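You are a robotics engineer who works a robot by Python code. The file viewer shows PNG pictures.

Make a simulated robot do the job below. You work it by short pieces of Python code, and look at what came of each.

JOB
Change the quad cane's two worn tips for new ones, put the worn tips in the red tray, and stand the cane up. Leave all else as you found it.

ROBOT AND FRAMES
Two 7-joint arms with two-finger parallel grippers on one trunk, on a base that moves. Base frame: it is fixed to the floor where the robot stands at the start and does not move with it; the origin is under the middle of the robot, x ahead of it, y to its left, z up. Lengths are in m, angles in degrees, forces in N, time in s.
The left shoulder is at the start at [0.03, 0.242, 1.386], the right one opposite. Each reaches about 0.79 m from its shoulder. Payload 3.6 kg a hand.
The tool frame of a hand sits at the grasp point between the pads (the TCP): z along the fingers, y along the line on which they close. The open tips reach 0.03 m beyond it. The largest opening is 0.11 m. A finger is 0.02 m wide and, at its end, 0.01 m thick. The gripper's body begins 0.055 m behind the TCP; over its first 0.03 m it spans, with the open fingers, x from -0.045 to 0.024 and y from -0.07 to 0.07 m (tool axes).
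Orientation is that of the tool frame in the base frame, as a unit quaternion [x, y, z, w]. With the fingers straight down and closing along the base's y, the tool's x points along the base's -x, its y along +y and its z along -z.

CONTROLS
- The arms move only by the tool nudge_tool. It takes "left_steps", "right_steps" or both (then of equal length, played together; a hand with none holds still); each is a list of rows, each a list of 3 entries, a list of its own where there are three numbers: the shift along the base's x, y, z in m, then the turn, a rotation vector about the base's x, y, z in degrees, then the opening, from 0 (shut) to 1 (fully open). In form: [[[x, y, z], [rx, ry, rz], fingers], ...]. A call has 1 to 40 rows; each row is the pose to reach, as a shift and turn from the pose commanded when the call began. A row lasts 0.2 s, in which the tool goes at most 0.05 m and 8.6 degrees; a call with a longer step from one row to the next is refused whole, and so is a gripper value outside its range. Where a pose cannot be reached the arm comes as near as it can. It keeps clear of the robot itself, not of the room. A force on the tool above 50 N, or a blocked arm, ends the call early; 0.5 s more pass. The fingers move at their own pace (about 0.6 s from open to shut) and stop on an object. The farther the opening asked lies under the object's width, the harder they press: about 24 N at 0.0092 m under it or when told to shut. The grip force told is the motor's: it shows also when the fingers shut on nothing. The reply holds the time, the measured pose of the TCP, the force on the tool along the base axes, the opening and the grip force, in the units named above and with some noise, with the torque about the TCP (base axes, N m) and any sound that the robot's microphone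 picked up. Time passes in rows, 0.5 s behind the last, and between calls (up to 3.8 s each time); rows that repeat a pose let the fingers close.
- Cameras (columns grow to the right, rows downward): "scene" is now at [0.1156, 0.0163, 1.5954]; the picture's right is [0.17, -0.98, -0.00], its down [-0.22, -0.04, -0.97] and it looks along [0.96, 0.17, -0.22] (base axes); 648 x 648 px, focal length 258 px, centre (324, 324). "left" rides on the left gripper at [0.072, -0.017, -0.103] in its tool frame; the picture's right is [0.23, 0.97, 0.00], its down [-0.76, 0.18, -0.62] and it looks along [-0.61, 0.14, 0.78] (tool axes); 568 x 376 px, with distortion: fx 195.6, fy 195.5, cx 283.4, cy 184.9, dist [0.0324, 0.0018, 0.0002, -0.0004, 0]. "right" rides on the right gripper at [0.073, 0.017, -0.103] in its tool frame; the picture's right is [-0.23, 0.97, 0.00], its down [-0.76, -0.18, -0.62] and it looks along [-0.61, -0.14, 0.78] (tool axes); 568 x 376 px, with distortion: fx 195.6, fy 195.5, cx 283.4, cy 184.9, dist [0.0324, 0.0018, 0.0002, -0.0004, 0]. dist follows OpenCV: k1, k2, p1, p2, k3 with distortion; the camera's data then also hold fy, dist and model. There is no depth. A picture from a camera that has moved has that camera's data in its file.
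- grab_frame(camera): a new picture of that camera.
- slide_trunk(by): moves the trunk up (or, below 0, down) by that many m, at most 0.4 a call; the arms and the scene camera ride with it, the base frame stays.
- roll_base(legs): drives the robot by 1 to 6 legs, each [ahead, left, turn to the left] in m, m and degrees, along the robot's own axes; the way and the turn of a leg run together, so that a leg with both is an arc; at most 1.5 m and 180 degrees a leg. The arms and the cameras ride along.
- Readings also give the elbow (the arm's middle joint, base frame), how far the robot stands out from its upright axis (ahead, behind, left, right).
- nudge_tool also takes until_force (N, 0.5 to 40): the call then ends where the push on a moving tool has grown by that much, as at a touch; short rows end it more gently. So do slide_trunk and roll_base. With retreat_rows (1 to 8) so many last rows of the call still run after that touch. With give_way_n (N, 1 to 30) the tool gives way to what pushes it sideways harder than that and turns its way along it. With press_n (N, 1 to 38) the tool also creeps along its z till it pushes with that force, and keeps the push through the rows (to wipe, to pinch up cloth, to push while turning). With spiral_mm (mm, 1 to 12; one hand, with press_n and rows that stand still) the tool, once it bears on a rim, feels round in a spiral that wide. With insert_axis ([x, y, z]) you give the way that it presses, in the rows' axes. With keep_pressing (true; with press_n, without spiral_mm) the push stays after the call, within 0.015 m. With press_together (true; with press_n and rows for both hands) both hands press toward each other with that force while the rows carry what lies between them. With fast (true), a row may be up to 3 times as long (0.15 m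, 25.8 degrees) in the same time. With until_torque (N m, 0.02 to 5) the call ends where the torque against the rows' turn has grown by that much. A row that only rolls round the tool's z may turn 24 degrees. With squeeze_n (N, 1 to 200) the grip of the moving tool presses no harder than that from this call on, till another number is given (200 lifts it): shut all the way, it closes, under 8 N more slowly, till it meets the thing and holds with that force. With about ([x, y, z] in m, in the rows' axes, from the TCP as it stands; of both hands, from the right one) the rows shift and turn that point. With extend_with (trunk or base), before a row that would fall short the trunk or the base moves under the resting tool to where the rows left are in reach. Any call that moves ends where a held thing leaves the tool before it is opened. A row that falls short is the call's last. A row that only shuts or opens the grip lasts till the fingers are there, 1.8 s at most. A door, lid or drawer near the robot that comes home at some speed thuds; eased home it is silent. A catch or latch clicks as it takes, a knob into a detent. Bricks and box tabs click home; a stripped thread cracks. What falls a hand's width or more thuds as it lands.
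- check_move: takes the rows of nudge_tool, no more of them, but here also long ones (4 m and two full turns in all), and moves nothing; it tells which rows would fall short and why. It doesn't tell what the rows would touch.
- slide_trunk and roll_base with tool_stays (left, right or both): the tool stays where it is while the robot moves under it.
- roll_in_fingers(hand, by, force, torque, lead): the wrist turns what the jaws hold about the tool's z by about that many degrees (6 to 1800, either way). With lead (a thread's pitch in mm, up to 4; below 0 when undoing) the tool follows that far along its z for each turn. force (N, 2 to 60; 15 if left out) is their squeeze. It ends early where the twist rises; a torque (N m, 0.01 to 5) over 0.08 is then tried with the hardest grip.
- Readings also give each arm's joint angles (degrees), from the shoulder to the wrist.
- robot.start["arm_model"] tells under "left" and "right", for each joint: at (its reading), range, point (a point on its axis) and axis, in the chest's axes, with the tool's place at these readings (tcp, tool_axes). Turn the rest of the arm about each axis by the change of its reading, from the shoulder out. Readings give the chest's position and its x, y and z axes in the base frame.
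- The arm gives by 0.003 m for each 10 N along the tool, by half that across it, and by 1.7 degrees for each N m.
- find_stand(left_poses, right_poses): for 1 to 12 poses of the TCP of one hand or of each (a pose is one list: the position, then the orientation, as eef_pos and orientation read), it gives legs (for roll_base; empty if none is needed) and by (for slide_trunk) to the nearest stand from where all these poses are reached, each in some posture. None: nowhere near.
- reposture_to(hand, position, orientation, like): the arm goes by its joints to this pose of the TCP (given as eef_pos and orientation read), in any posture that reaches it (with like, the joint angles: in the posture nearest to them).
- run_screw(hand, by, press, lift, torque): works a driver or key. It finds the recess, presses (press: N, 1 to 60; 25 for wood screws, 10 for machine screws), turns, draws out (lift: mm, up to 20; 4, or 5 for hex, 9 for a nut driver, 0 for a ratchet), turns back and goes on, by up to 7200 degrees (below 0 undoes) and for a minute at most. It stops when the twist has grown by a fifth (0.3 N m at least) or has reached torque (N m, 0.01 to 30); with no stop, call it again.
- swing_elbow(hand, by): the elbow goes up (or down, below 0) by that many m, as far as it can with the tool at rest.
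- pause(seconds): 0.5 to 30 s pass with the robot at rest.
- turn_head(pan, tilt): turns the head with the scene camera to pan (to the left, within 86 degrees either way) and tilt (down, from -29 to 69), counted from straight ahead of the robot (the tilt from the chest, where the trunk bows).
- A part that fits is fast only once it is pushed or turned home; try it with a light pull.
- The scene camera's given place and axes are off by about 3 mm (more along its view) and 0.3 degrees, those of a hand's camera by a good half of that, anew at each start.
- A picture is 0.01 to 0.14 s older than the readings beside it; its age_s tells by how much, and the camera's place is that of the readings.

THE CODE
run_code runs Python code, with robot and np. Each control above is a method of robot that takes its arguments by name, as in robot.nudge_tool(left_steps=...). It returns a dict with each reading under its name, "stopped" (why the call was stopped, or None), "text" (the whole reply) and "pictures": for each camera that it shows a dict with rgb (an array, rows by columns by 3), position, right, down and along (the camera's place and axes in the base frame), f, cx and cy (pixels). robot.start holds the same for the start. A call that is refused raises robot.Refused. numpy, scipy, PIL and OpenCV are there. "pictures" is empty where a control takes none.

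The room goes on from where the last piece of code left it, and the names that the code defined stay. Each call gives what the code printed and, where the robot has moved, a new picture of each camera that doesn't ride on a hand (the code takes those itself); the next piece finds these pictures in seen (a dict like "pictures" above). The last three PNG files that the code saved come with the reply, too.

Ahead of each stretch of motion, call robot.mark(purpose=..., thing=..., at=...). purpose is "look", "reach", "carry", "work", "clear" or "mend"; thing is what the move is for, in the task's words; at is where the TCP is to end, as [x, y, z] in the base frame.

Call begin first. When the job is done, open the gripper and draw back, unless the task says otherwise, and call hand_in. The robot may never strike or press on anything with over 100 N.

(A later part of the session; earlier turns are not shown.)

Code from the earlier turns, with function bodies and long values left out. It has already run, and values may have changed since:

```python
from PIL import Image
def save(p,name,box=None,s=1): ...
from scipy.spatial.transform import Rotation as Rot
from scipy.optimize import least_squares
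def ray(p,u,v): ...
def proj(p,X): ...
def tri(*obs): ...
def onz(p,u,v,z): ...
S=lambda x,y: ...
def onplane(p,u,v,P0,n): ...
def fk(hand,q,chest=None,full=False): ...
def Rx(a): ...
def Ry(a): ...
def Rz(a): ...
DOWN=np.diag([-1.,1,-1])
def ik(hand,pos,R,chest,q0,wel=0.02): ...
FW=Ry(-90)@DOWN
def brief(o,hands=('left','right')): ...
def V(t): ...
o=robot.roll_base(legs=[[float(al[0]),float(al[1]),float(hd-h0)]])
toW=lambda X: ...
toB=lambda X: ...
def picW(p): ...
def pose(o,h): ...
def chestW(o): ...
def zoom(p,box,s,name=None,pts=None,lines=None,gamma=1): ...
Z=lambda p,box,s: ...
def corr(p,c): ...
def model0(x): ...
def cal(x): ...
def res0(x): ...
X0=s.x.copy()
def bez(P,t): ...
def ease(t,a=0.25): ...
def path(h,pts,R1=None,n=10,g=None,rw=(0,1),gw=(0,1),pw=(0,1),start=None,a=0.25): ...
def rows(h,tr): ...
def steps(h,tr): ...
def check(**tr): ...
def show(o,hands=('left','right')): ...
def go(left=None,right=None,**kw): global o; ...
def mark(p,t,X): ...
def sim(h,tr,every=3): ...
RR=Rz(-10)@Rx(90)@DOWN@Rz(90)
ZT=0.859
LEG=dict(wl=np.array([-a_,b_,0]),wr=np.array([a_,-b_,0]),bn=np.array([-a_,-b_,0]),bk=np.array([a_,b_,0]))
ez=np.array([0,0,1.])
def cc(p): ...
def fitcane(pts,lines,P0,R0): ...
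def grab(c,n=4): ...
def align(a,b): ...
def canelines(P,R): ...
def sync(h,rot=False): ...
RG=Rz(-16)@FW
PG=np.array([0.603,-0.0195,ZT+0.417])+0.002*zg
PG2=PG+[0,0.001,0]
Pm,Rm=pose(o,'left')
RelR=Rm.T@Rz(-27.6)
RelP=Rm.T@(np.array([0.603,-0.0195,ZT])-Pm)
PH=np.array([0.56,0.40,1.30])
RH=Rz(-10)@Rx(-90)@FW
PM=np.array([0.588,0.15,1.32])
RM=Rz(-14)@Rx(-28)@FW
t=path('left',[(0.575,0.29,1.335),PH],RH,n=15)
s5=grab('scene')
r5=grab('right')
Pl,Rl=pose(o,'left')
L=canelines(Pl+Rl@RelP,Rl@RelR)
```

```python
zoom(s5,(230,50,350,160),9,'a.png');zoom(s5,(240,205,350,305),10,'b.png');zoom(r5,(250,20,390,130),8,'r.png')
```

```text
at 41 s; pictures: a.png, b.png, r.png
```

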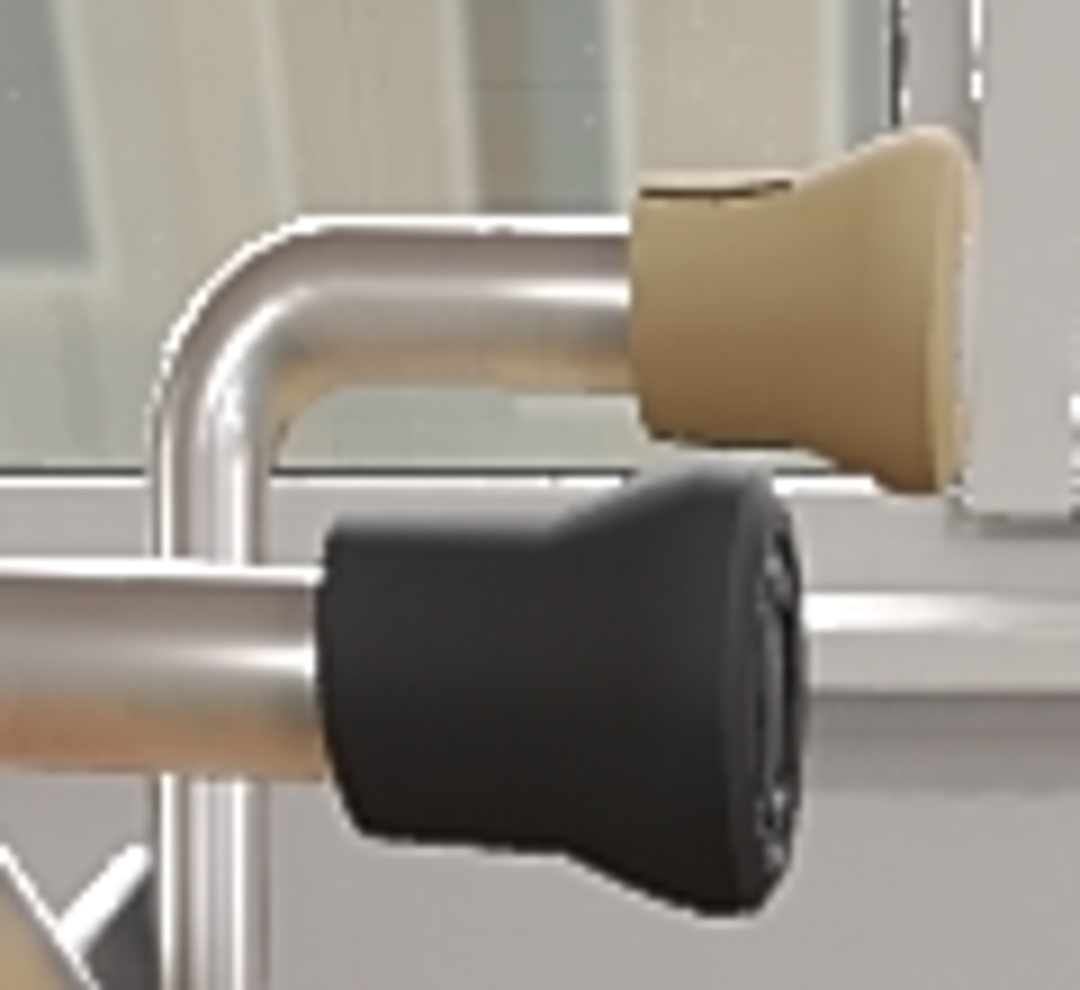

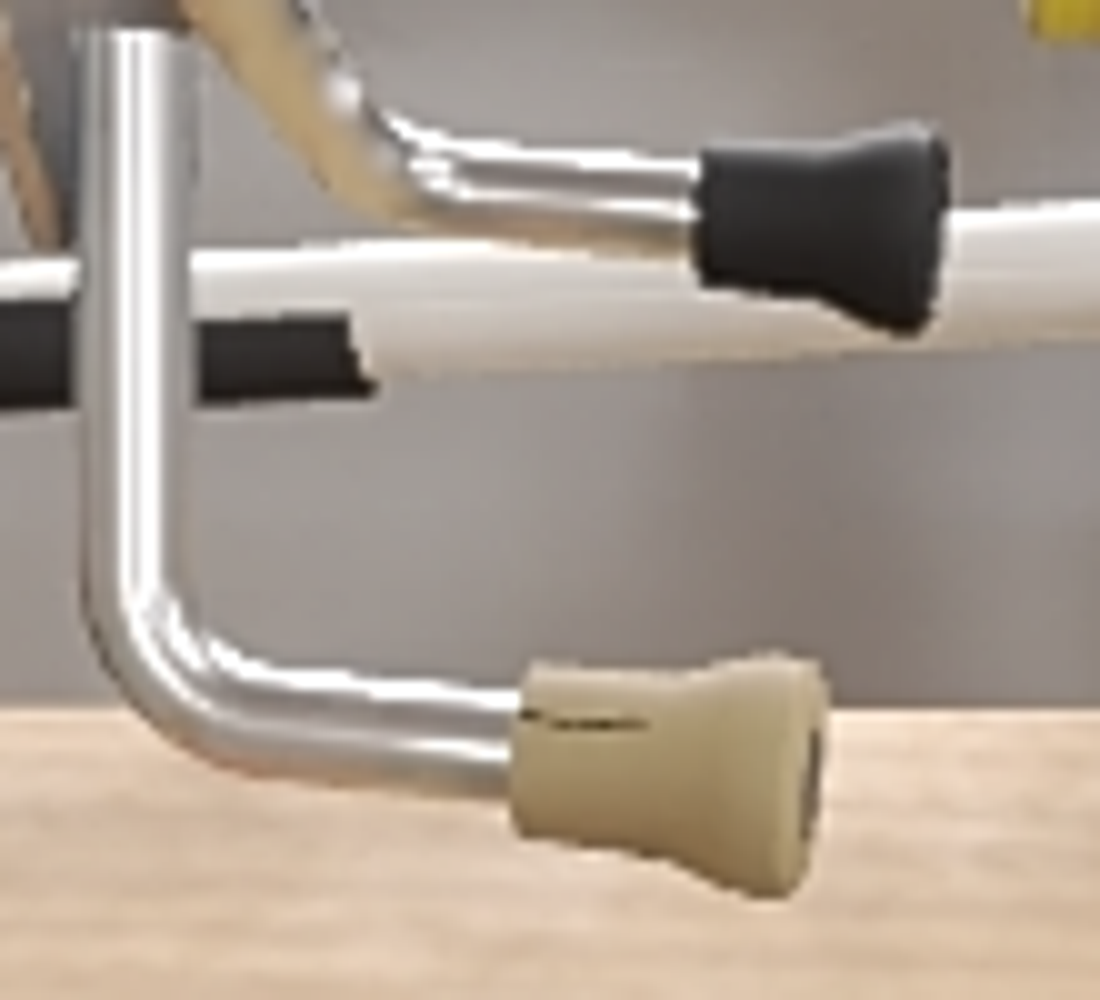

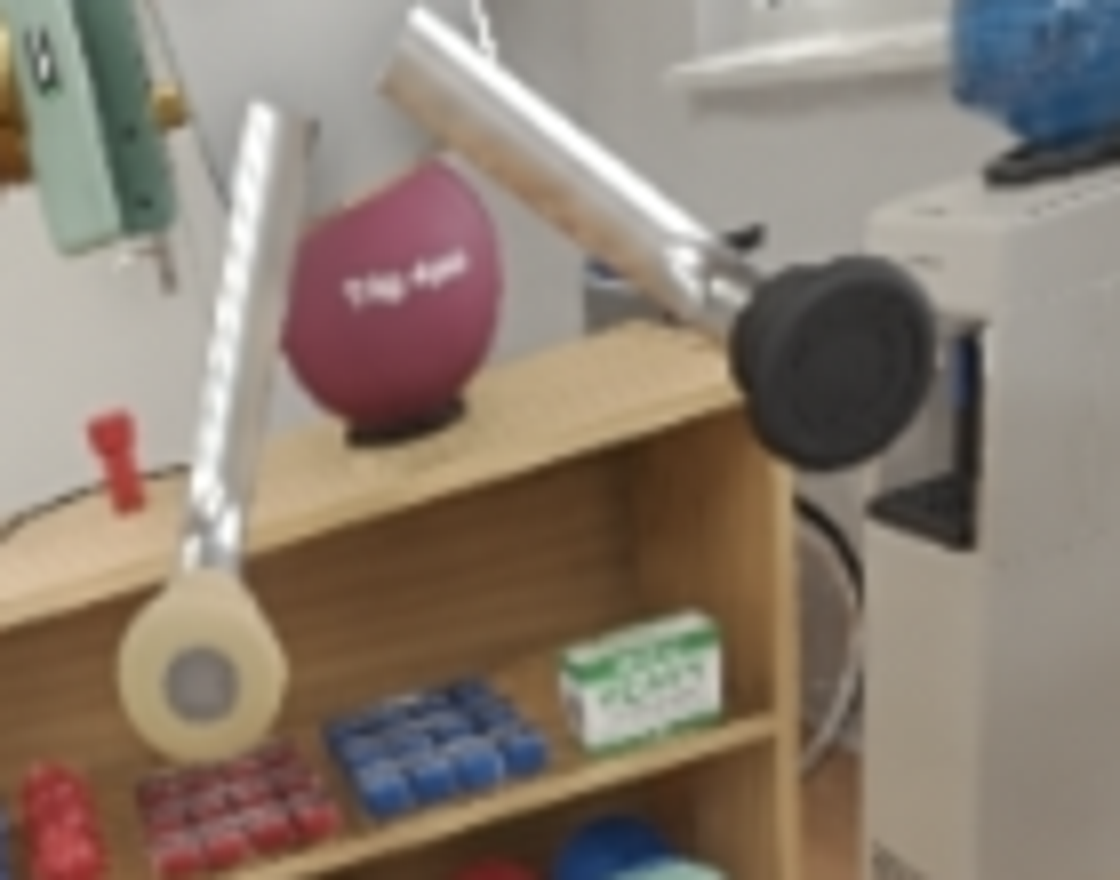

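```python
A_=Z(s5,(230,50),9);B_=Z(s5,(240,205),10);r_=Z(r5,(250,20),8);s_=Z(s5,(0,0),2.8)
ob5=[('wr',0,A_(968,316)),('wr',1,A_(640,302)),('bn',0,A_(778,695)),('bn',1,A_(345,672)),('wl',0,B_(810,778)),('wl',1,B_(528,748)),('bk',0,B_(940,232)),('bk',1,B_(700,212)),('wl',0,r_(201,683)),('bk',0,r_(845,366))]
ln5=[s_(250,498),s_(630,523)]
Pl5,Rl5=pose(o,'left');P50,R50=Pl5+Rl5@RelP,Rl5@RelR
sg={k:np.sign(v) for k,v in LEG.items()}
def res5(x):
    x0=x[7:];r=[res0(x0)];c=cal(x0);P=x[:3];R=Rot.from_rotvec(x[3:6]).as_matrix()@R50
    for k,m,(p,u,v) in ob5:r.append((proj(corr(p,c[p['cam']]),P+R@(sg[k]*[x0[5],x0[6],0]+m*x[6]*ez))-[u,v])/0.4)
    for p,u,v in ln5:
        oo,d=ray(corr(p,c['scene']),u,v);n=np.cross(R[:,2],P-oo);n/=np.linalg.norm(n);r.append([n@d*p['f']/0.5])
    g=R.T@(Pl5-P);e=Rl5.T@(P+R[:,2]*g[2]-Pl5);r.append([e[1]/0.0007,(e[2]+0.002)/0.003,(g[2]-0.4177)/0.003])
    return np.concatenate(r)
s=least_squares(res5,np.r_[P50,0,0,0,0.038,X0]);print(s.cost,s.fun[-25:].round(1));print(s.x[:24]);print(s.x[-18:].reshape(3,6))
X5=s.x.copy();CAL=cal(X5);a_,b_=X5[12:14];LEG={k:sg[k]*[a_,b_,0] for k in sg};TL=X5[6]
PC=X5[:3];RC=Rot.from_rotvec(X5[3:6]).as_matrix()@R50;print(RC)
for k in LEG:print(k,PC+RC@LEG[k])
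def prof(p,u,v,k,P=None,R=None):
    P=PC if P is None else P;R=RC if R is None else R
    oo,d=ray(cc(p),u,v);Q=P+R@LEG[k];a=R[:,2];n=np.cross(a,d);n/=np.linalg.norm(n)
    s_=np.linalg.lstsq(np.c_[a,-d],oo-Q,rcond=None)[0][0];return round(s_*1e3,1),round((oo-Q)@n*1e3,1)
for xy in((100,560),(100,772),(340,515),(365,833),(545,520),(565,852),(735,458),(725,918)):print(xy,prof(*A_(*xy),'bn'))
for xy in((500,215),(500,390),(650,170),(660,438),(795,172),(800,448),(925,125),(915,495)):print(xy,prof(*A_(*xy),'wr'))
```

```text
21.89040375360679 [-0.6 -0.7  0.4  0.7  0.2 -0.4  0.3  0.5  0.2  0.4 -1.2  0.   0.2 -0.3  0.2 -0.5 -0.6 -0.5  0.5  0.3  0.6 -0.7  0.2 -0.3  0.1]
[ 0.488  -0.0116  1.2928  0.0121  0.0112  0.0051  0.0411  0.6001 -0.022   4.3971  0.8672  0.9719  0.065   0.09    0.0308  0.0388  0.9044  0.5916
 -0.2869  0.608  -0.3657  0.6701 -0.2521  0.8812]
[[ 0.3695  0.3411 -0.493  -0.2072  0.9493  0.0223]
 [ 0.471  -0.4064 -1.2466 -0.6252  0.1608  0.8104]
 [ 0.2033  0.1162  0.9634 -0.0663 -0.3905 -0.0786]]
[[ 0.9669  0.1909  0.1691]
 [-0.1689 -0.017   0.9855]
 [ 0.191  -0.9815  0.0158]]
wl [ 0.4423 -0.0022  1.1921]
wr [ 0.5336 -0.0211  1.3936]
bn [0.408  0.0009 1.3688]
bk [ 0.568  -0.0241  1.2169]
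(100, 560) (np.float64(63.9), np.float64(-7.5))
(100, 772) (np.float64(66.5), np.float64(8.4))
(340, 515) (np.float64(40.4), np.float64(-11.4))
(365, 833) (np.float64(40.2), np.float64(12.1))
(545, 520) (np.float64(21.4), np.float64(-11.6))
(565, 852) (np.float64(20.4), np.float64(12.8))
(735, 458) (np.float64(4.0), np.float64(-16.2))
(725, 918) (np.float64(4.7), np.float64(17.3))
(500, 215) (np.float64(58.7), np.float64(-7.8))
(500, 390) (np.float64(60.1), np.float64(8.5))
(650, 170) (np.float64(39.5), np.float64(-12.0))
(660, 438) (np.float64(39.1), np.float64(12.6))
(795, 172) (np.float64(21.5), np.float64(-12.1))
(800, 448) (np.float64(20.7), np.float64(13.1))
(925, 125) (np.float64(5.8), np.float64(-16.4))
(915, 495) (np.float64(5.6), np.float64(17.3))
at 41 s; pictures: none, as the robot has not moved
```

```python
ax=RC[:,2];RT=align(RR[:,2],ax)@RR
Pwl=PC+RC@LEG['wl']
t=path('right',[Pwl-0.10*ax,Pwl-0.004*ax],RT,n=10,g=0.5)
check(right=t);mark('reach','lower worn tip',Pwl)
go(right=t)
s6=grab('scene');r6=grab('right')
def ring(P,a,r,n=33):
    u=np.cross(a,[0.3,0.2,0.9]);u/=np.linalg.norm(u);v=np.cross(a,u);return np.array([P+r*(u*np.cos(t)+v*np.sin(t)) for t in np.linspace(0,2*np.pi,n)])
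def tiprings(P,a):return [ring(P+.005*a,a,.0168),ring(P+.0405*a,a,.012)]
zoom(cc(r6),(200,60,370,230),6,'r.png',pts=[Pwl],lines=tiprings(Pwl,ax));zoom(cc(s6),(240,230,400,330),7,'a.png',lines=tiprings(Pwl,ax))
```

```text
right max step (np.float64(0.0321), np.float64(0.13))
every row is in reach
stopped: None t 44.7
left [0.56   0.4013 1.2984] err mm [ 0.   1.3 -1.6] deg [-0.15  0.07  0.16] F [ 0.  -0.3 -8.9] T [0.149 0.    0.18 ] gap 0.0245 24.1 
   q [98.1, 85.7, -79.1, 114.8, 40.7, -26.7, 156.4] el [0.115 0.547 1.239]
right [ 0.4422 -0.0066  1.1931] err mm [ 0.5 -0.5  1.1] deg [ 0.16  0.09 -0.03] F [ 1.  -0.5 -0.7] T [ 0.03  -0.027  0.02 ] gap 0.0568 0.1 
   q [85.4, 47.7, -85.5, 118.6, -6.7, 11.5, -96.9] el [ 0.283 -0.456  1.19 ]
  >> right joints allow a turn about the tool's z of: [350.0, -130.0]
at 45 s; pictures: scene, r.png, a.png
```

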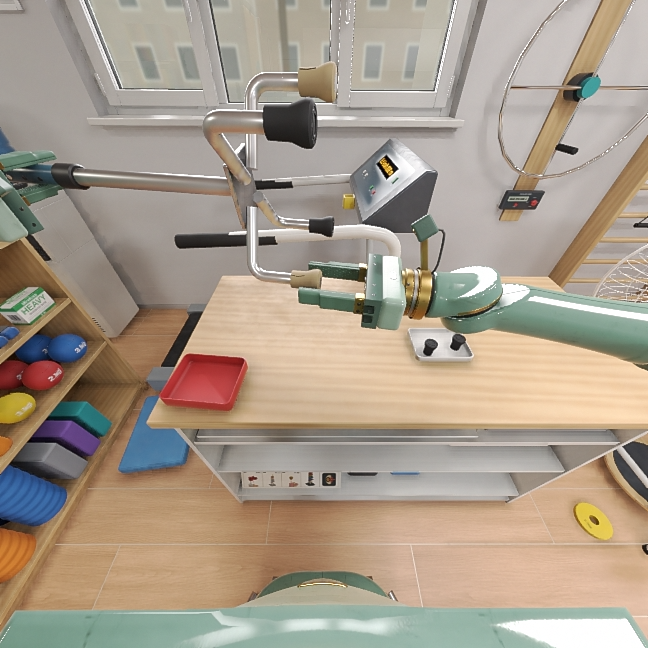

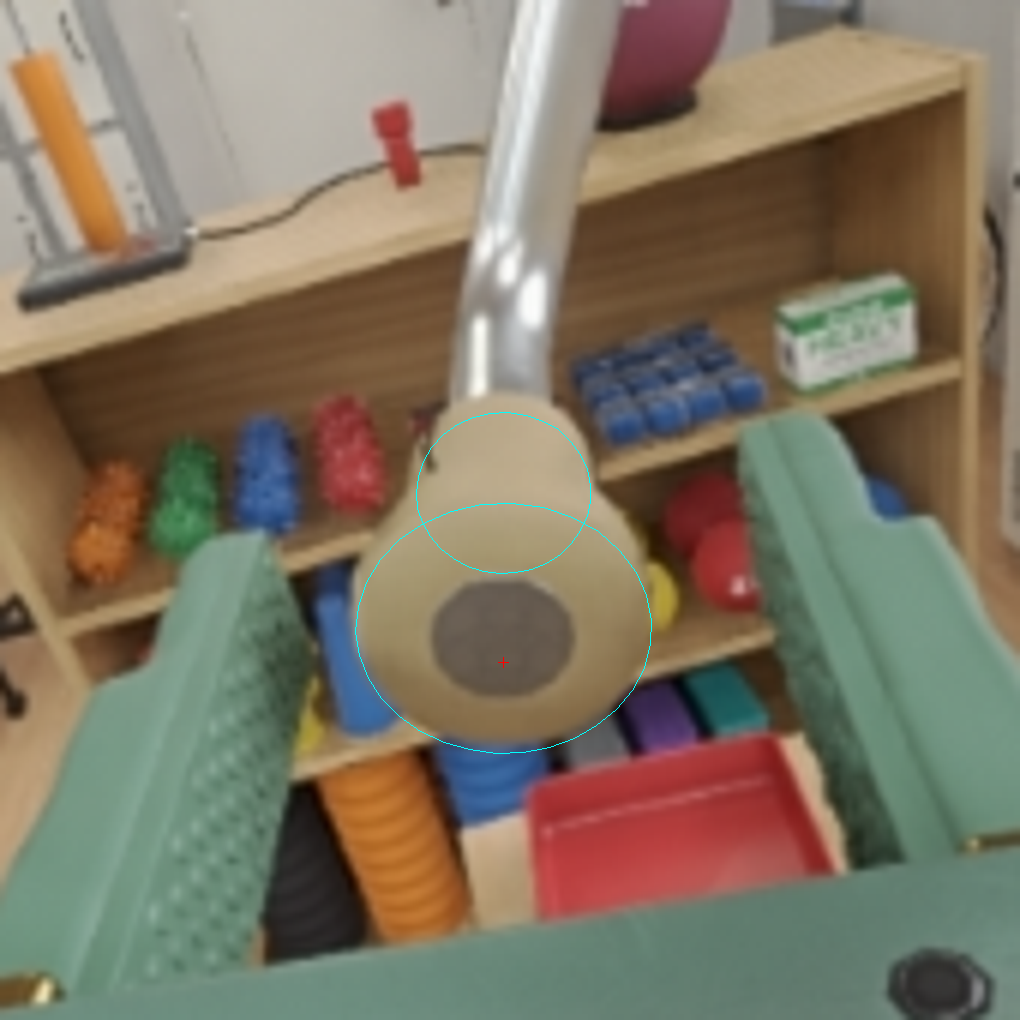

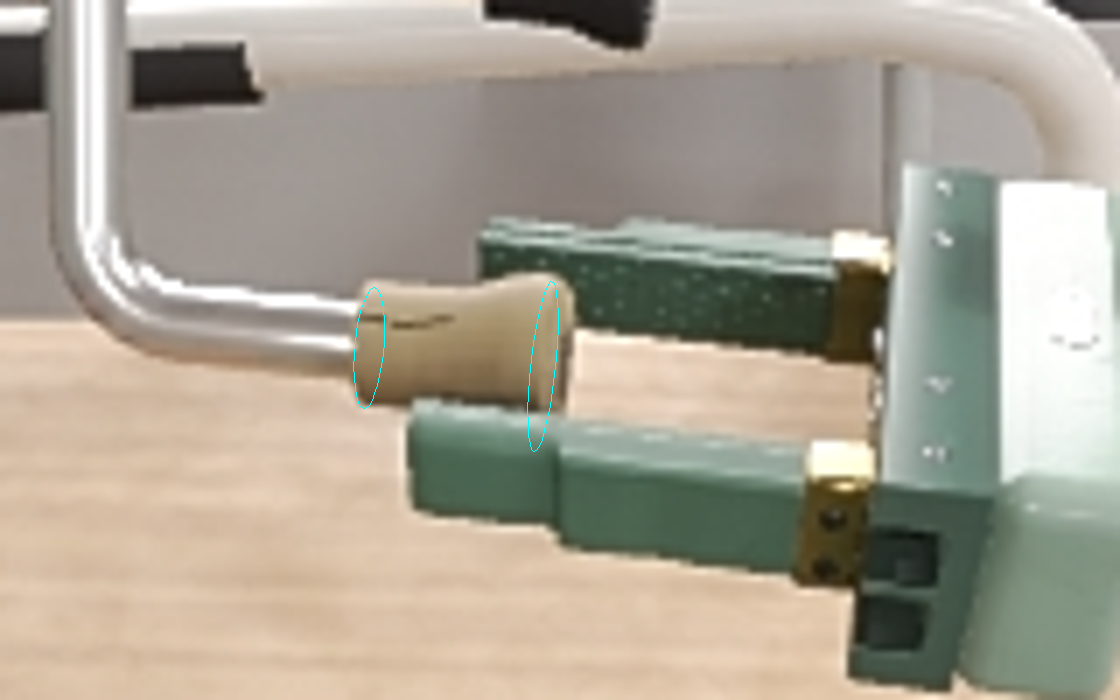

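```python
P1=Pwl-0.002*ax+[-0.0005,0,0.0005]
mark('reach','lower worn tip',P1)
go(right=[(P1,RT,0.35),(P1,RT,0),(P1,RT,0)])
s7=grab('scene');r7=grab('right');GW1=pose(o,'right');GL1=pose(o,'left')
mark('work','lower worn tip',P1-0.06*ax)
t=path('right',[P1-0.008*ax],RT@Rz(20),n=6,a=0.1)
go(right=t)
s8=grab('scene');r8=grab('right')
def side(ims,name):
    W_=sum(i.width for i in ims);im=Image.new('RGB',(W_,max(i.height for i in ims)));x=0
    for i in ims:im.paste(i,(x,0));x+=i.width
    im.save(name)
side([zoom(q,(220,90,350,220),5) for q in(r7,r8)],'r.png');side([zoom(q,(190,50,370,320),4) for q in(s7,s8)],'a.png')
```

```text
stopped: None t 45.6
left [0.5601 0.4014 1.2982] err mm [ 0.1  1.4 -1.8] deg [0.11 0.04 0.06] F [ 1.4  1.8 -7.6] T [ 0.16  -0.091  0.11 ] gap 0.0245 23.6 
   q [98.1, 85.7, -79.2, 114.7, 41.1, -26.4, 155.6] el [0.11  0.547 1.242]
right [ 0.4416 -0.0073  1.193 ] err mm [ 0.  -3.1  0.5] deg [ 0.01  0.16 -0.03] F [-1.  -1.8  0.3] T [ 0.025  0.072 -0.05 ] gap 0.0322 23.6 
   q [85.5, 47.6, -85.6, 118.7, -6.7, 11.2, -96.7] el [ 0.283 -0.456  1.19 ]
  >> left_mean force: [1.92, 1.29, -8.03]
  >> right_mean force: [-2.21, -1.15, 0.19]
  >> right joints allow a turn about the tool's z of: [350.0, -130.0]
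stopped: None t 47.2
left [0.5599 0.3976 1.2986] err mm [-0.1 -2.4 -1.4] deg [-0.04  0.29 -0.18] F [ -2.6  -7.5 -11.5] T [0.181 0.065 0.07 ] gap 0.0245 24.3 
   q [98.1, 85.5, -79.2, 115.2, 41.0, -27.0, 156.4] el [0.115 0.548 1.243]
right [ 0.4394 -0.012   1.1941] err mm [-0.7  0.   1.7] deg [ 0.17  0.19 -0.12] F [2.5 9.  1.8] T [ 0.004 -0.085 -0.03 ] gap 0.0323 24.1 
   q [87.4, 48.7, -87.8, 119.3, 1.8, 11.5, -84.5] el [ 0.281 -0.459  1.198]
  >> right joints allow a turn about the tool's z of: [330.0, -150.0]
at 47 s; pictures: scene, r.png, a.png
```

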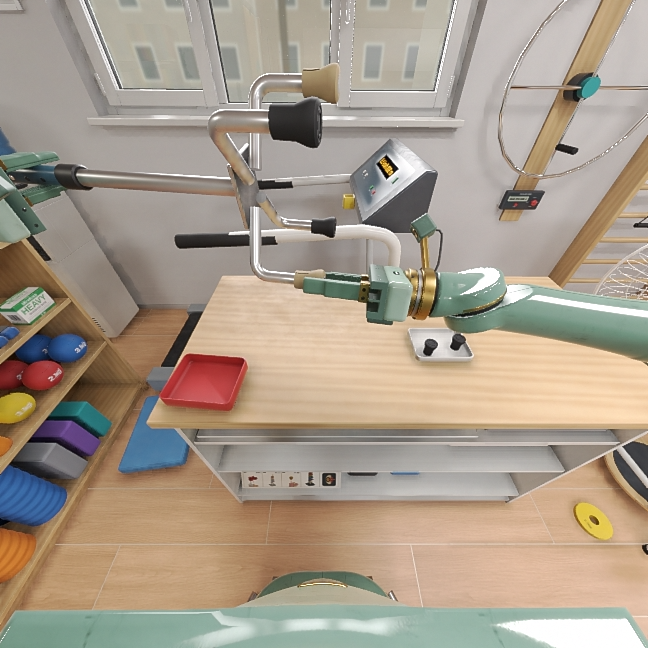

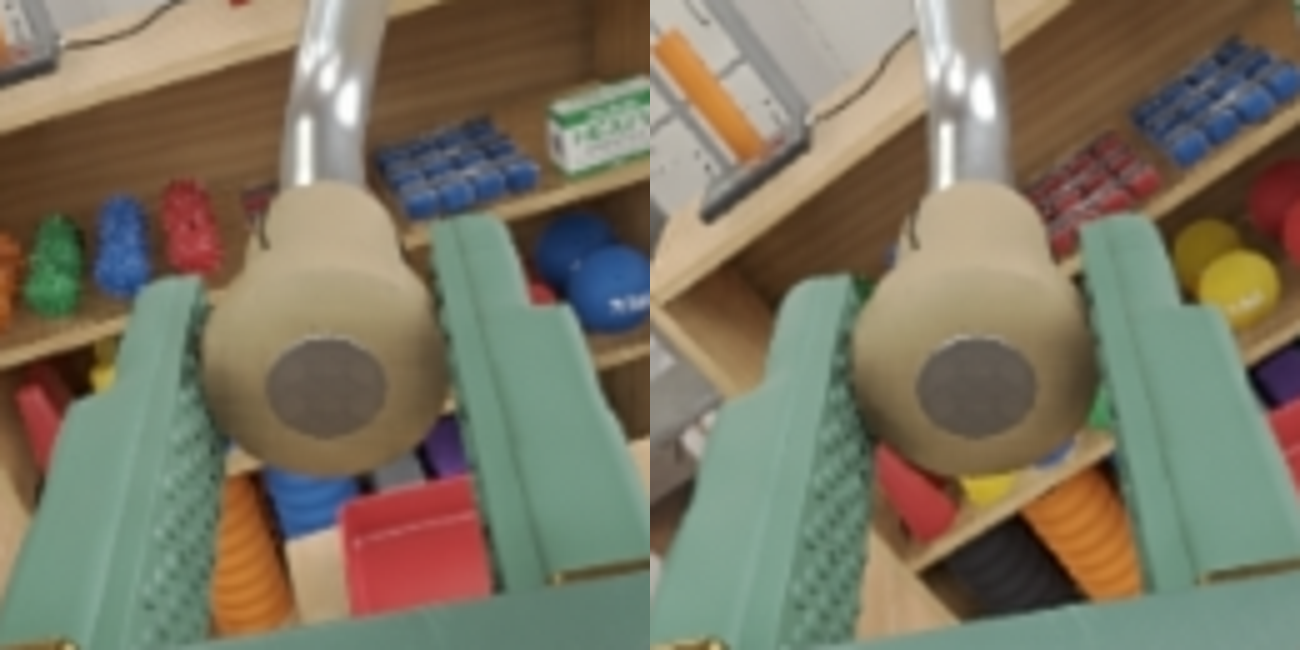

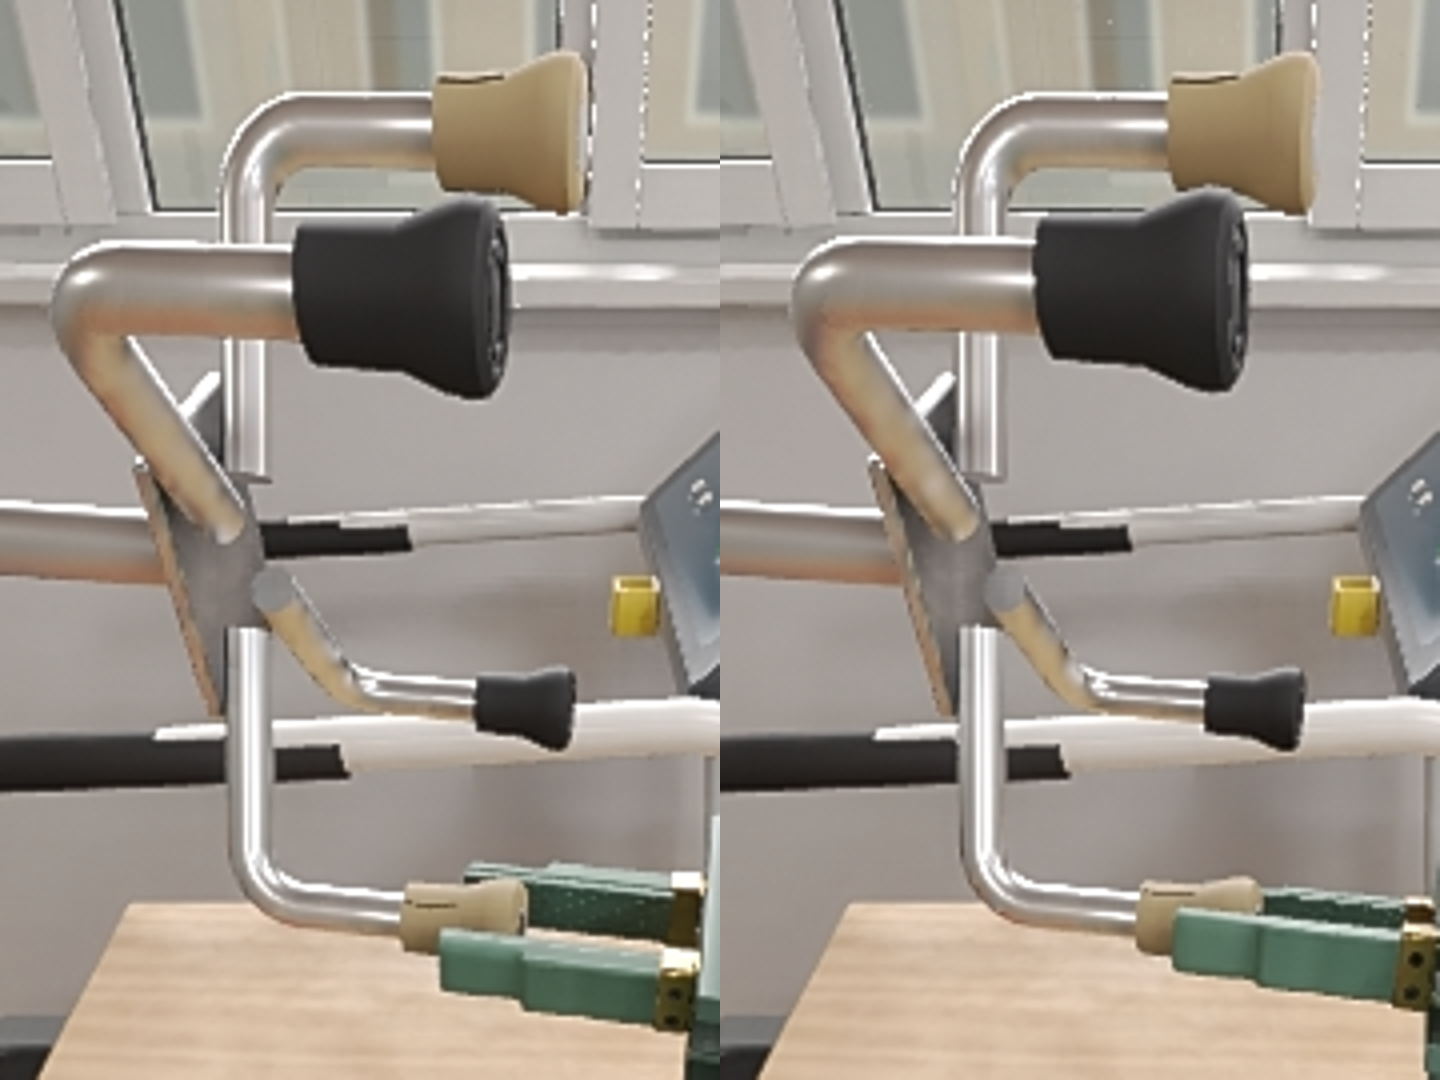

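```python
t=path('right',[P1-0.022*ax],RT@Rz(55),n=9,a=0.1)
go(right=t,until_force=18)
s8=grab('scene');r8=grab('right')
side([zoom(q,(220,90,350,220),5) for q in(r7,r8)],'r.png');side([zoom(q,(190,50,370,320),4) for q in(s7,s8)],'a.png')
```

```text
stopped: None t 49.4
left [0.5594 0.3978 1.2986] err mm [-0.6 -2.2 -1.4] deg [-0.07  0.04 -0.28] F [ -2.1  -4.7 -11.3] T [ 0.184  0.009 -0.02 ] gap 0.0245 24.0 
   q [98.0, 85.6, -79.2, 115.0, 40.8, -26.5, 156.1] el [0.115 0.548 1.243]
right [ 0.4386 -0.026   1.1929] err mm [ 0.9 -0.1  0.7] deg [ 0.17  0.14 -0.01] F [1.6 5.  0.7] T [ 0.041  0.03  -0.05 ] gap 0.0323 24.3 
   q [91.7, 51.3, -93.1, 120.1, 15.4, 14.6, -63.6] el [ 0.27  -0.467  1.214]
  >> right joints allow a turn about the tool's z of: [290.0, -180.0]
at 49 s; pictures: scene, r.png, a.png
```

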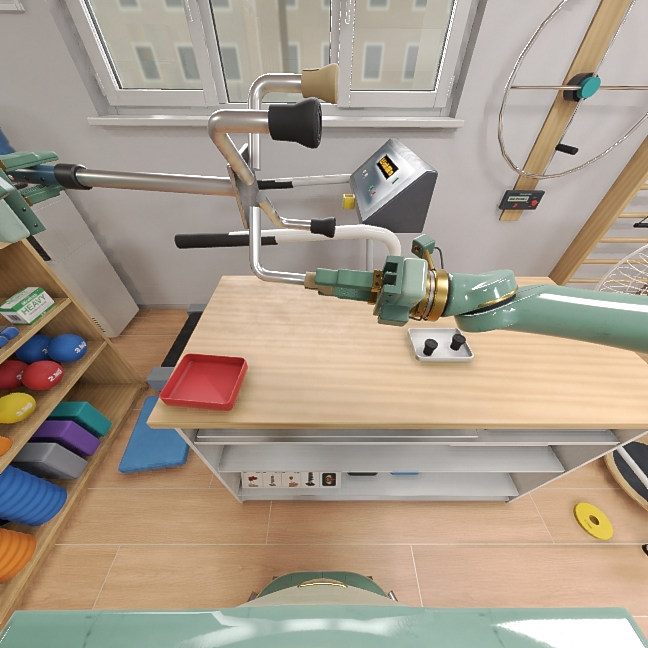

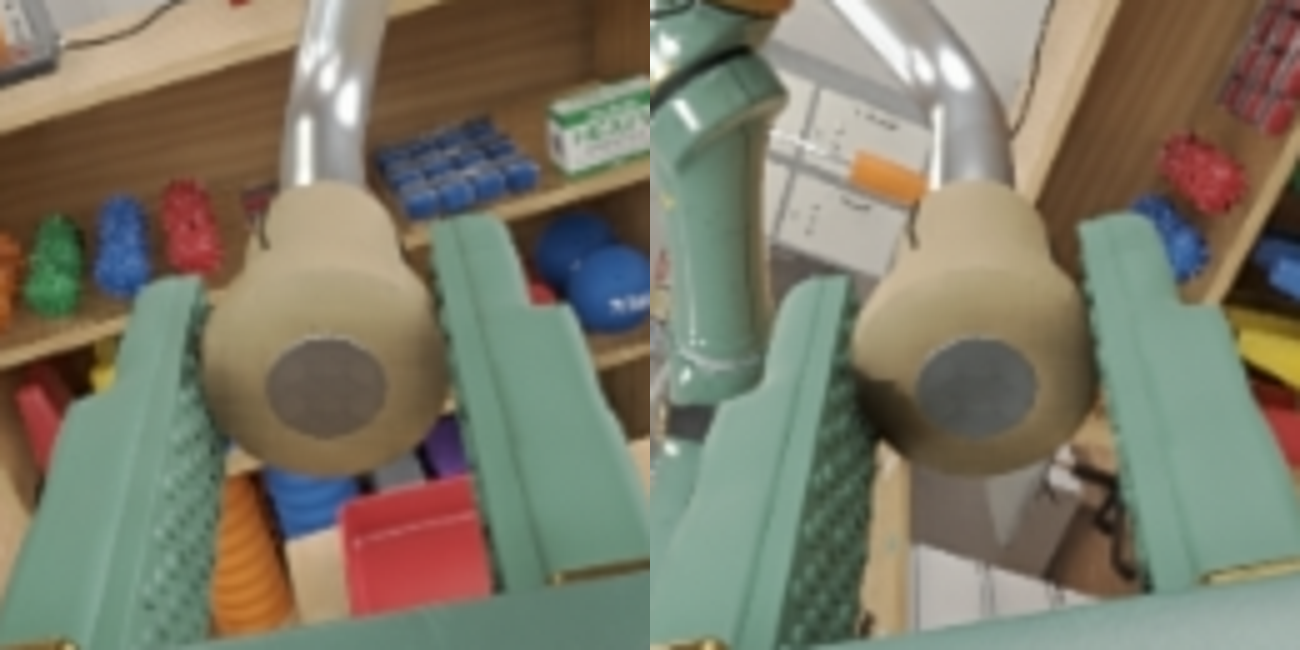

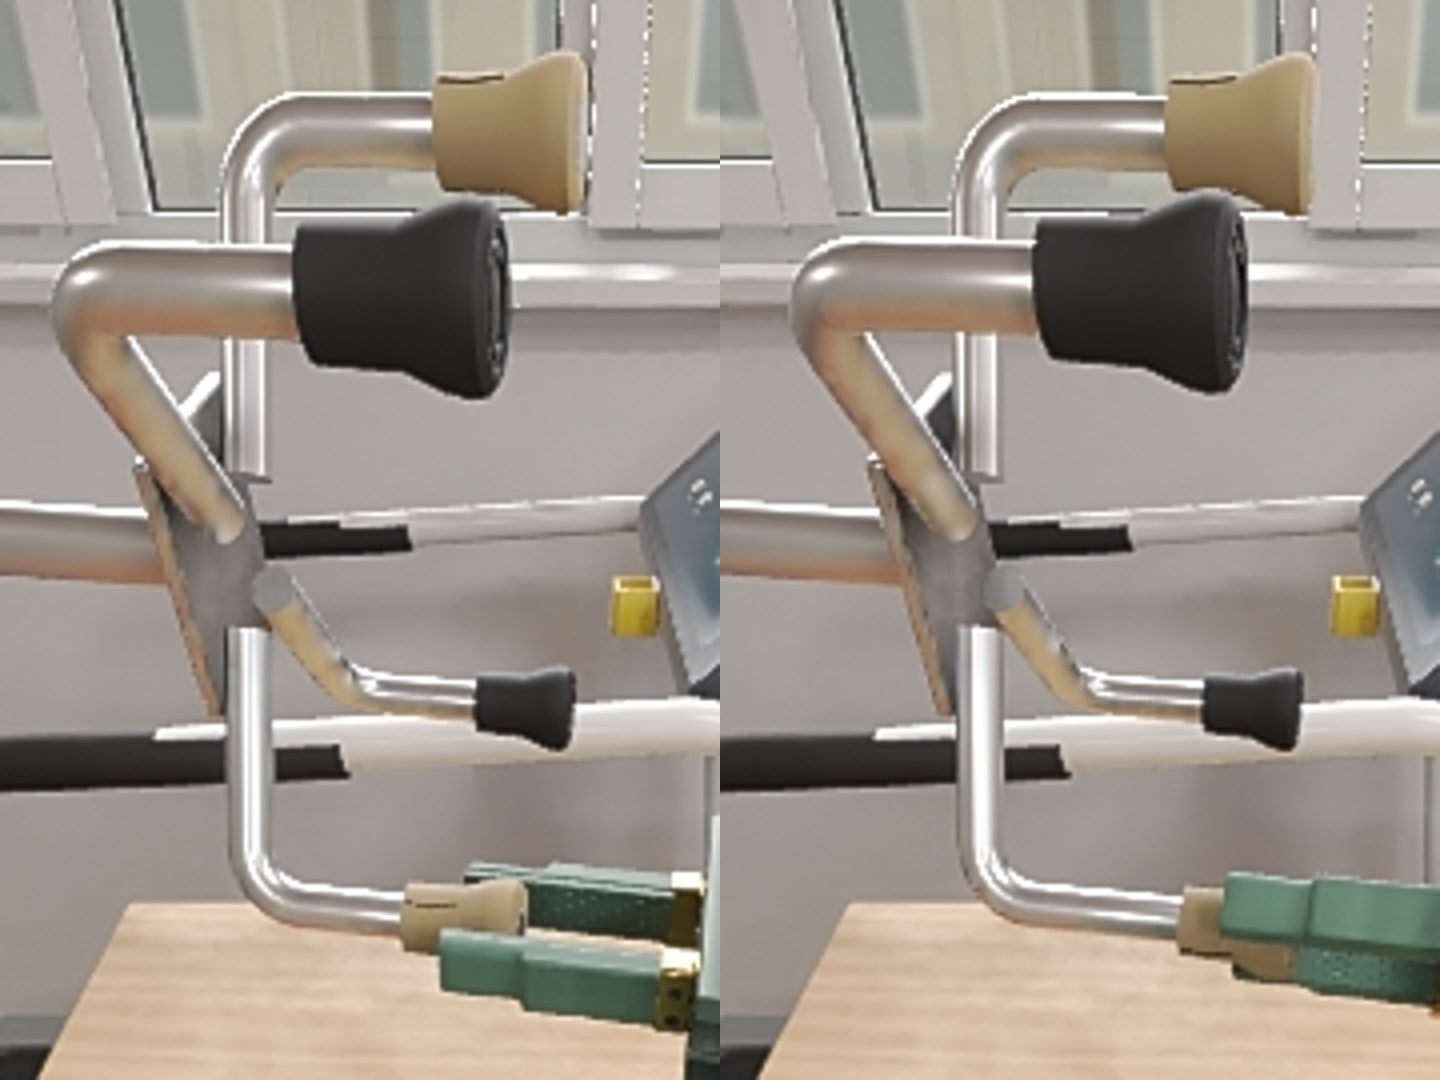

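```python
t=path('right',[P1-0.06*ax],RT,n=11,a=0.15)
go(right=t)
s9=grab('scene');r9=grab('right');O9=o
side([zoom(q,(220,60,350,220),5) for q in(r7,r9)],'r.png');side([zoom(q,(190,50,370,320),4) for q in(s7,s9)],'a.png')
Pred=np.array([0.492,0.255,0.905]);Rred=Rz(-25)@Rx(40)@DOWN@Rz(90)
tred=path('right',[(0.43,-0.10,1.02),(0.47,0.15,0.99),Pred+[0,0,0.08],Pred],Rred,n=18,rw=(0.1,1))
check(right=tred);sim('right',tred,2)
```

```text
stopped: None t 52.1
left [0.5607 0.4014 1.3001] err mm [0.7 1.4 0.1] deg [-0.18 -0.   -0.02] F [ 1.1 -0.9 -8.1] T [ 0.087 -0.038  0.13 ] gap 0.0245 23.7 
   q [98.0, 85.7, -79.2, 114.7, 40.8, -26.5, 156.2] el [0.114 0.55  1.241]
right [ 0.433  -0.0631  1.193 ] err mm [1.6 0.2 1.4] deg [ 0.16 -0.09  0.15] F [-0.5  0.7  0.4] T [ 0.009 -0.035 -0.03 ] gap 0.0323 24.3 
   q [83.5, 58.3, -83.6, 121.6, -8.7, 20.5, -99.6] el [ 0.243 -0.493  1.195]
  >> right joints allow a turn about the tool's z of: [340.0, -120.0]
  >> heard: pop
right max step (np.float64(0.0426), np.float64(4.36))
every row is in reach
1 [ 0.431 -0.066  1.17 ] (array([  78.,   58.,  -81.,  121.,  -12.,   21., -101.]), np.float64(0.0), array([ 0.239, -0.494,  1.177]), array([ 0.399, -0.254,  1.167]))
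3 [ 0.434 -0.057  1.115] (array([  70.,   55.,  -81.,  118.,  -17.,   20., -103.]), np.float64(0.0), array([ 0.242, -0.484,  1.149]), array([ 0.4  , -0.243,  1.12 ]))
5 [ 0.444 -0.006  1.057] (array([ 73.,  45., -91., 113., -18.,   9., -98.]), np.float64(0.0), array([ 0.28 , -0.445,  1.14 ]), array([ 0.404, -0.189,  1.084]))
7 [0.458 0.068 1.018] (array([  83.,   29., -104.,  105.,  -10.,   -4.,  -92.]), np.float64(0.0), array([ 0.335, -0.373,  1.161]), array([ 0.412, -0.108,  1.072]))
9 [0.471 0.144 0.991] (array([  90.,   11., -113.,   93.,    4.,  -12.,  -89.]), np.float64(0.0), array([ 0.367, -0.279,  1.191]), array([ 0.422, -0.021,  1.071]))
11 [0.482 0.206 0.968] (array([  97.,   -7., -123.,   78.,   24.,  -11.,  -93.]), np.float64(0.0), array([ 0.366, -0.185,  1.22 ]), array([0.431, 0.056, 1.072]))
13 [0.49  0.244 0.94 ] (array([  88.,  -15., -115.,   62.,   80.,  -22., -148.]), np.float64(0.0), array([ 0.35 , -0.139,  1.181]), array([0.437, 0.112, 1.067]))
15 [0.492 0.254 0.915] (array([  76.,  -19.,  -99.,   50.,   80.,  -40., -159.]), np.float64(0.0), array([ 0.327, -0.118,  1.132]), array([0.44 , 0.138, 1.056]))
17 [0.492 0.255 0.905] (array([  72.,  -20.,  -94.,   47.,   77.,  -45., -161.]), np.float64(0.0), array([ 0.317, -0.109,  1.118]), array([0.44 , 0.144, 1.05 ]))
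at 52 s; pictures: scene, r.png, a.png
```

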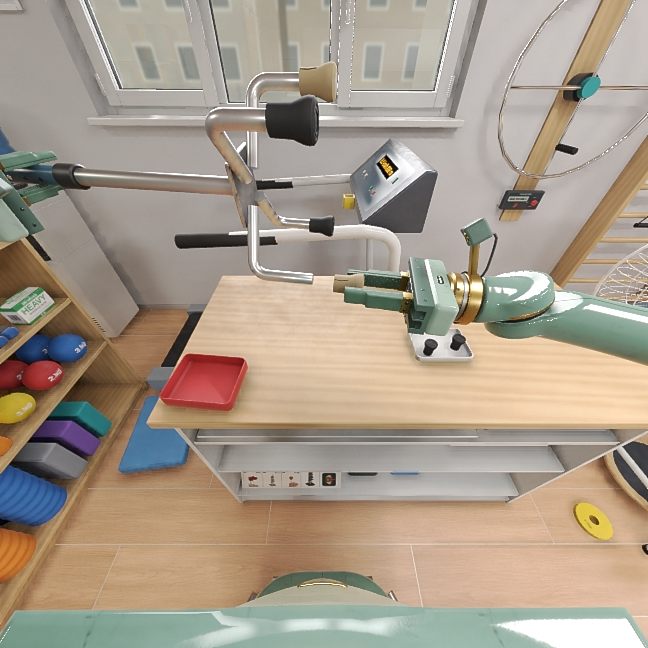

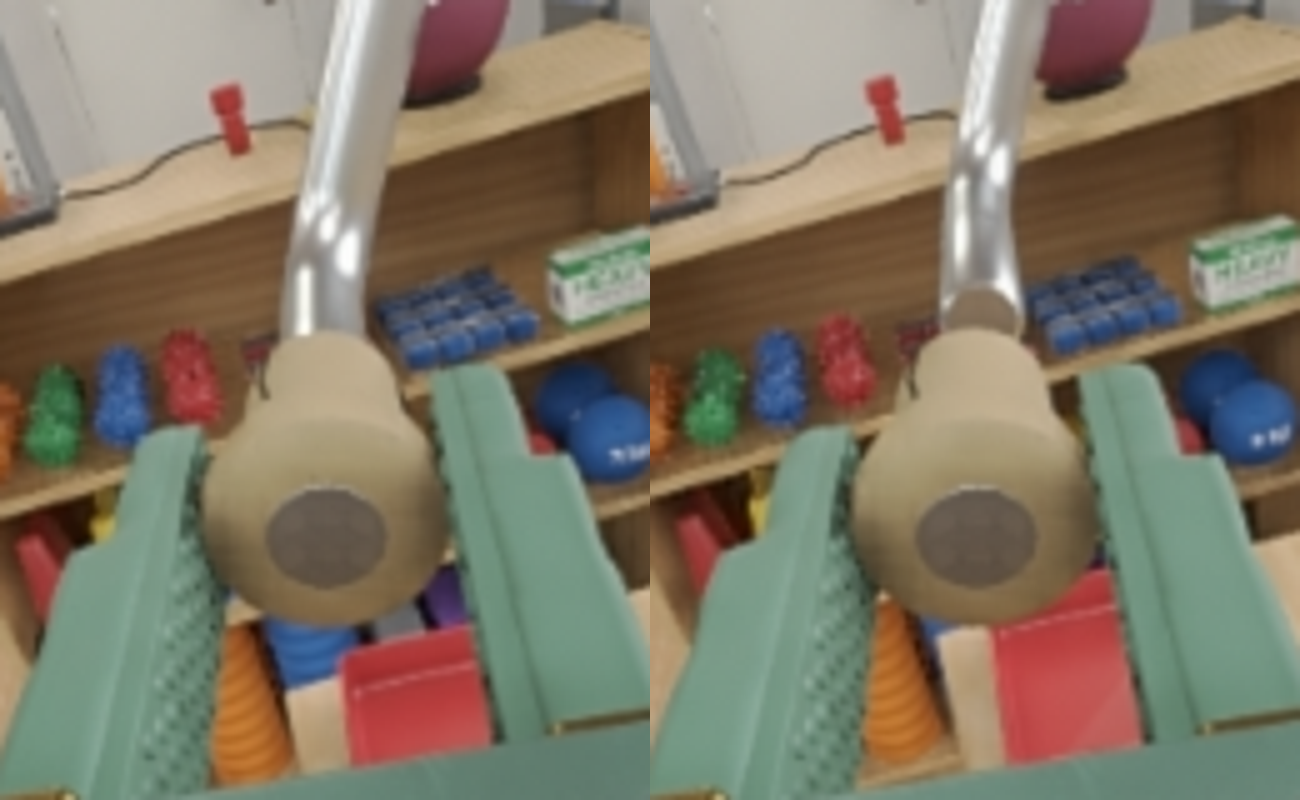

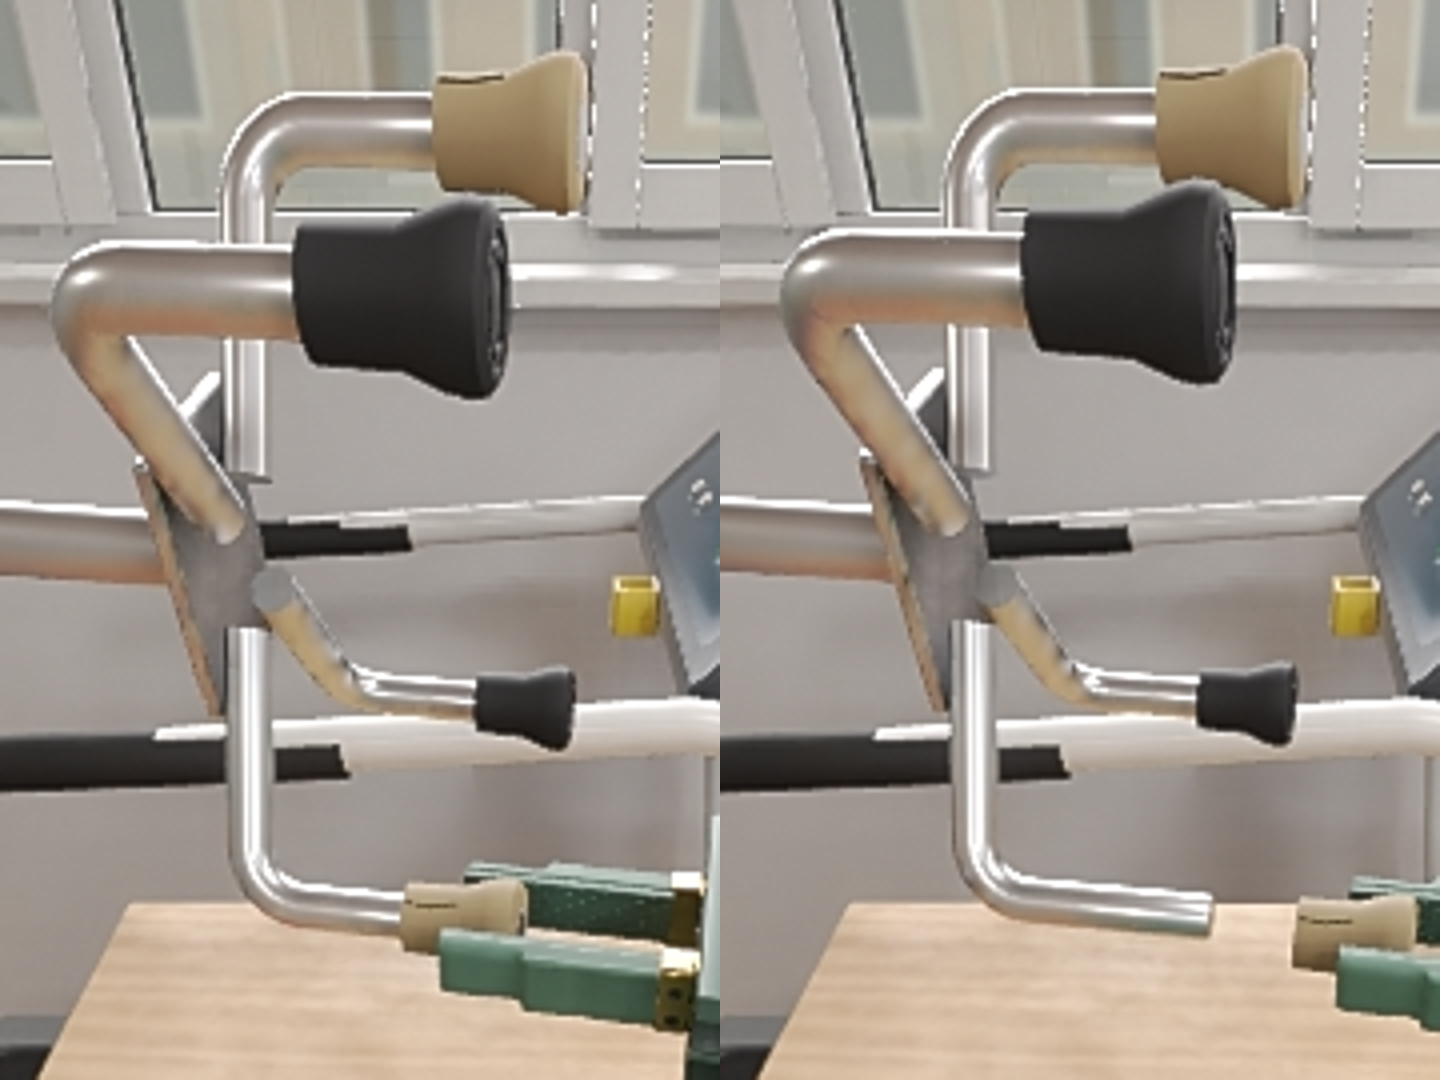

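```python
def canepts(P=None,R=None):
    P=PC if P is None else P;R=RC if R is None else R
    X=[z*ez for z in np.linspace(.1,.6,20)]
    for v in LEG.values():X+=[v+z*ez for z in np.linspace(0,.1,8)]+[v*s+.1*ez for s in np.linspace(0,1,6)]
    return np.array(X)@R.T+P
BODY=np.array([[x,y,z] for x in(-.045,.024) for y in(-.07,0,.07) for z in(-.055,-.11)]+[[-.07,y,z] for y in(-.025,.025) for z in(-.075,-.125)]+[[x,y,z] for x in(.06,.1) for y in(-.005,.04) for z in(-.09,-.135)])
def segd(X,a,b):
    t=np.clip((X-a)@(b-a)/((b-a)@(b-a)),0,1);return np.linalg.norm(X-a-t[:,None]*(b-a),axis=1).min()
def clear(tr,every=2):
    q=np.array(o['right_joint angles']);X=canepts()
    for i,(P,R,g) in enumerate(tr):
        r=ik('right',P,R,chestW(o),q,0.002);q=r[0];B=BODY@R.T+P
        if i%every==every-1:print(i,P.round(3),'ikerr',r[1],'el',r[2],'forearm',round(segd(X,r[2],r[3]),3),'hi-elbow',round(segd(X,r[2]+[0,0,.08],r[3]),3),'body',np.linalg.norm(X[:,None]-B[None],axis=2).min().round(3),'low',B[B[:,2].argmin()].round(3))
Pred=np.array([0.485,0.262,0.903]);Rred=Rz(-20)@Rx(46)@DOWN@Rz(90)
tred=path('right',[(0.43,-0.09,0.97),(0.45,0.08,0.96),Pred+[0,0,0.055],Pred],Rred,n=19,rw=(0.25,1))
check(right=tred);clear(tred)
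```

```text
right max step (np.float64(0.0391), np.float64(4.3))
every row is in reach
1 [ 0.431 -0.065  1.166] ikerr 0.0 el [ 0.239 -0.493  1.175] forearm 0.256 hi-elbow 0.256 body 0.12 low [ 0.386 -0.183  1.095]
3 [ 0.432 -0.061  1.103] ikerr 0.0 el [ 0.233 -0.482  1.128] forearm 0.266 hi-elbow 0.266 body 0.132 low [ 0.387 -0.179  1.031]
5 [ 0.438 -0.026  1.035] ikerr 0.0 el [ 0.24  -0.447  1.079] forearm 0.266 hi-elbow 0.266 body 0.128 low [ 0.449 -0.104  0.965]
7 [0.447 0.033 0.993] ikerr 0.0 el [ 0.273 -0.401  1.067] forearm 0.239 hi-elbow 0.239 body 0.102 low [ 0.455 -0.052  0.93 ]
9 [0.458 0.104 0.968] ikerr 0.0 el [ 0.323 -0.338  1.094] forearm 0.197 hi-elbow 0.195 body 0.096 low [0.461 0.011 0.917]
11 [0.469 0.173 0.951] ikerr 0.0 el [ 0.356 -0.254  1.135] forearm 0.157 hi-elbow 0.139 body 0.1 low [0.468 0.075 0.914]
13 [0.479 0.23  0.934] ikerr 0.0 el [ 0.357 -0.167  1.175] forearm 0.11 hi-elbow 0.081 body 0.127 low [0.473 0.127 0.912]
15 [0.484 0.257 0.916] ikerr 0.0 el [ 0.337 -0.134  1.14 ] forearm 0.118 hi-elbow 0.084 body 0.165 low [0.475 0.153 0.908]
17 [0.485 0.262 0.905] ikerr 0.0 el [ 0.321 -0.121  1.114] forearm 0.133 hi-elbow 0.098 body 0.183 low [0.474 0.157 0.905]
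at 52 s; pictures: scene
```

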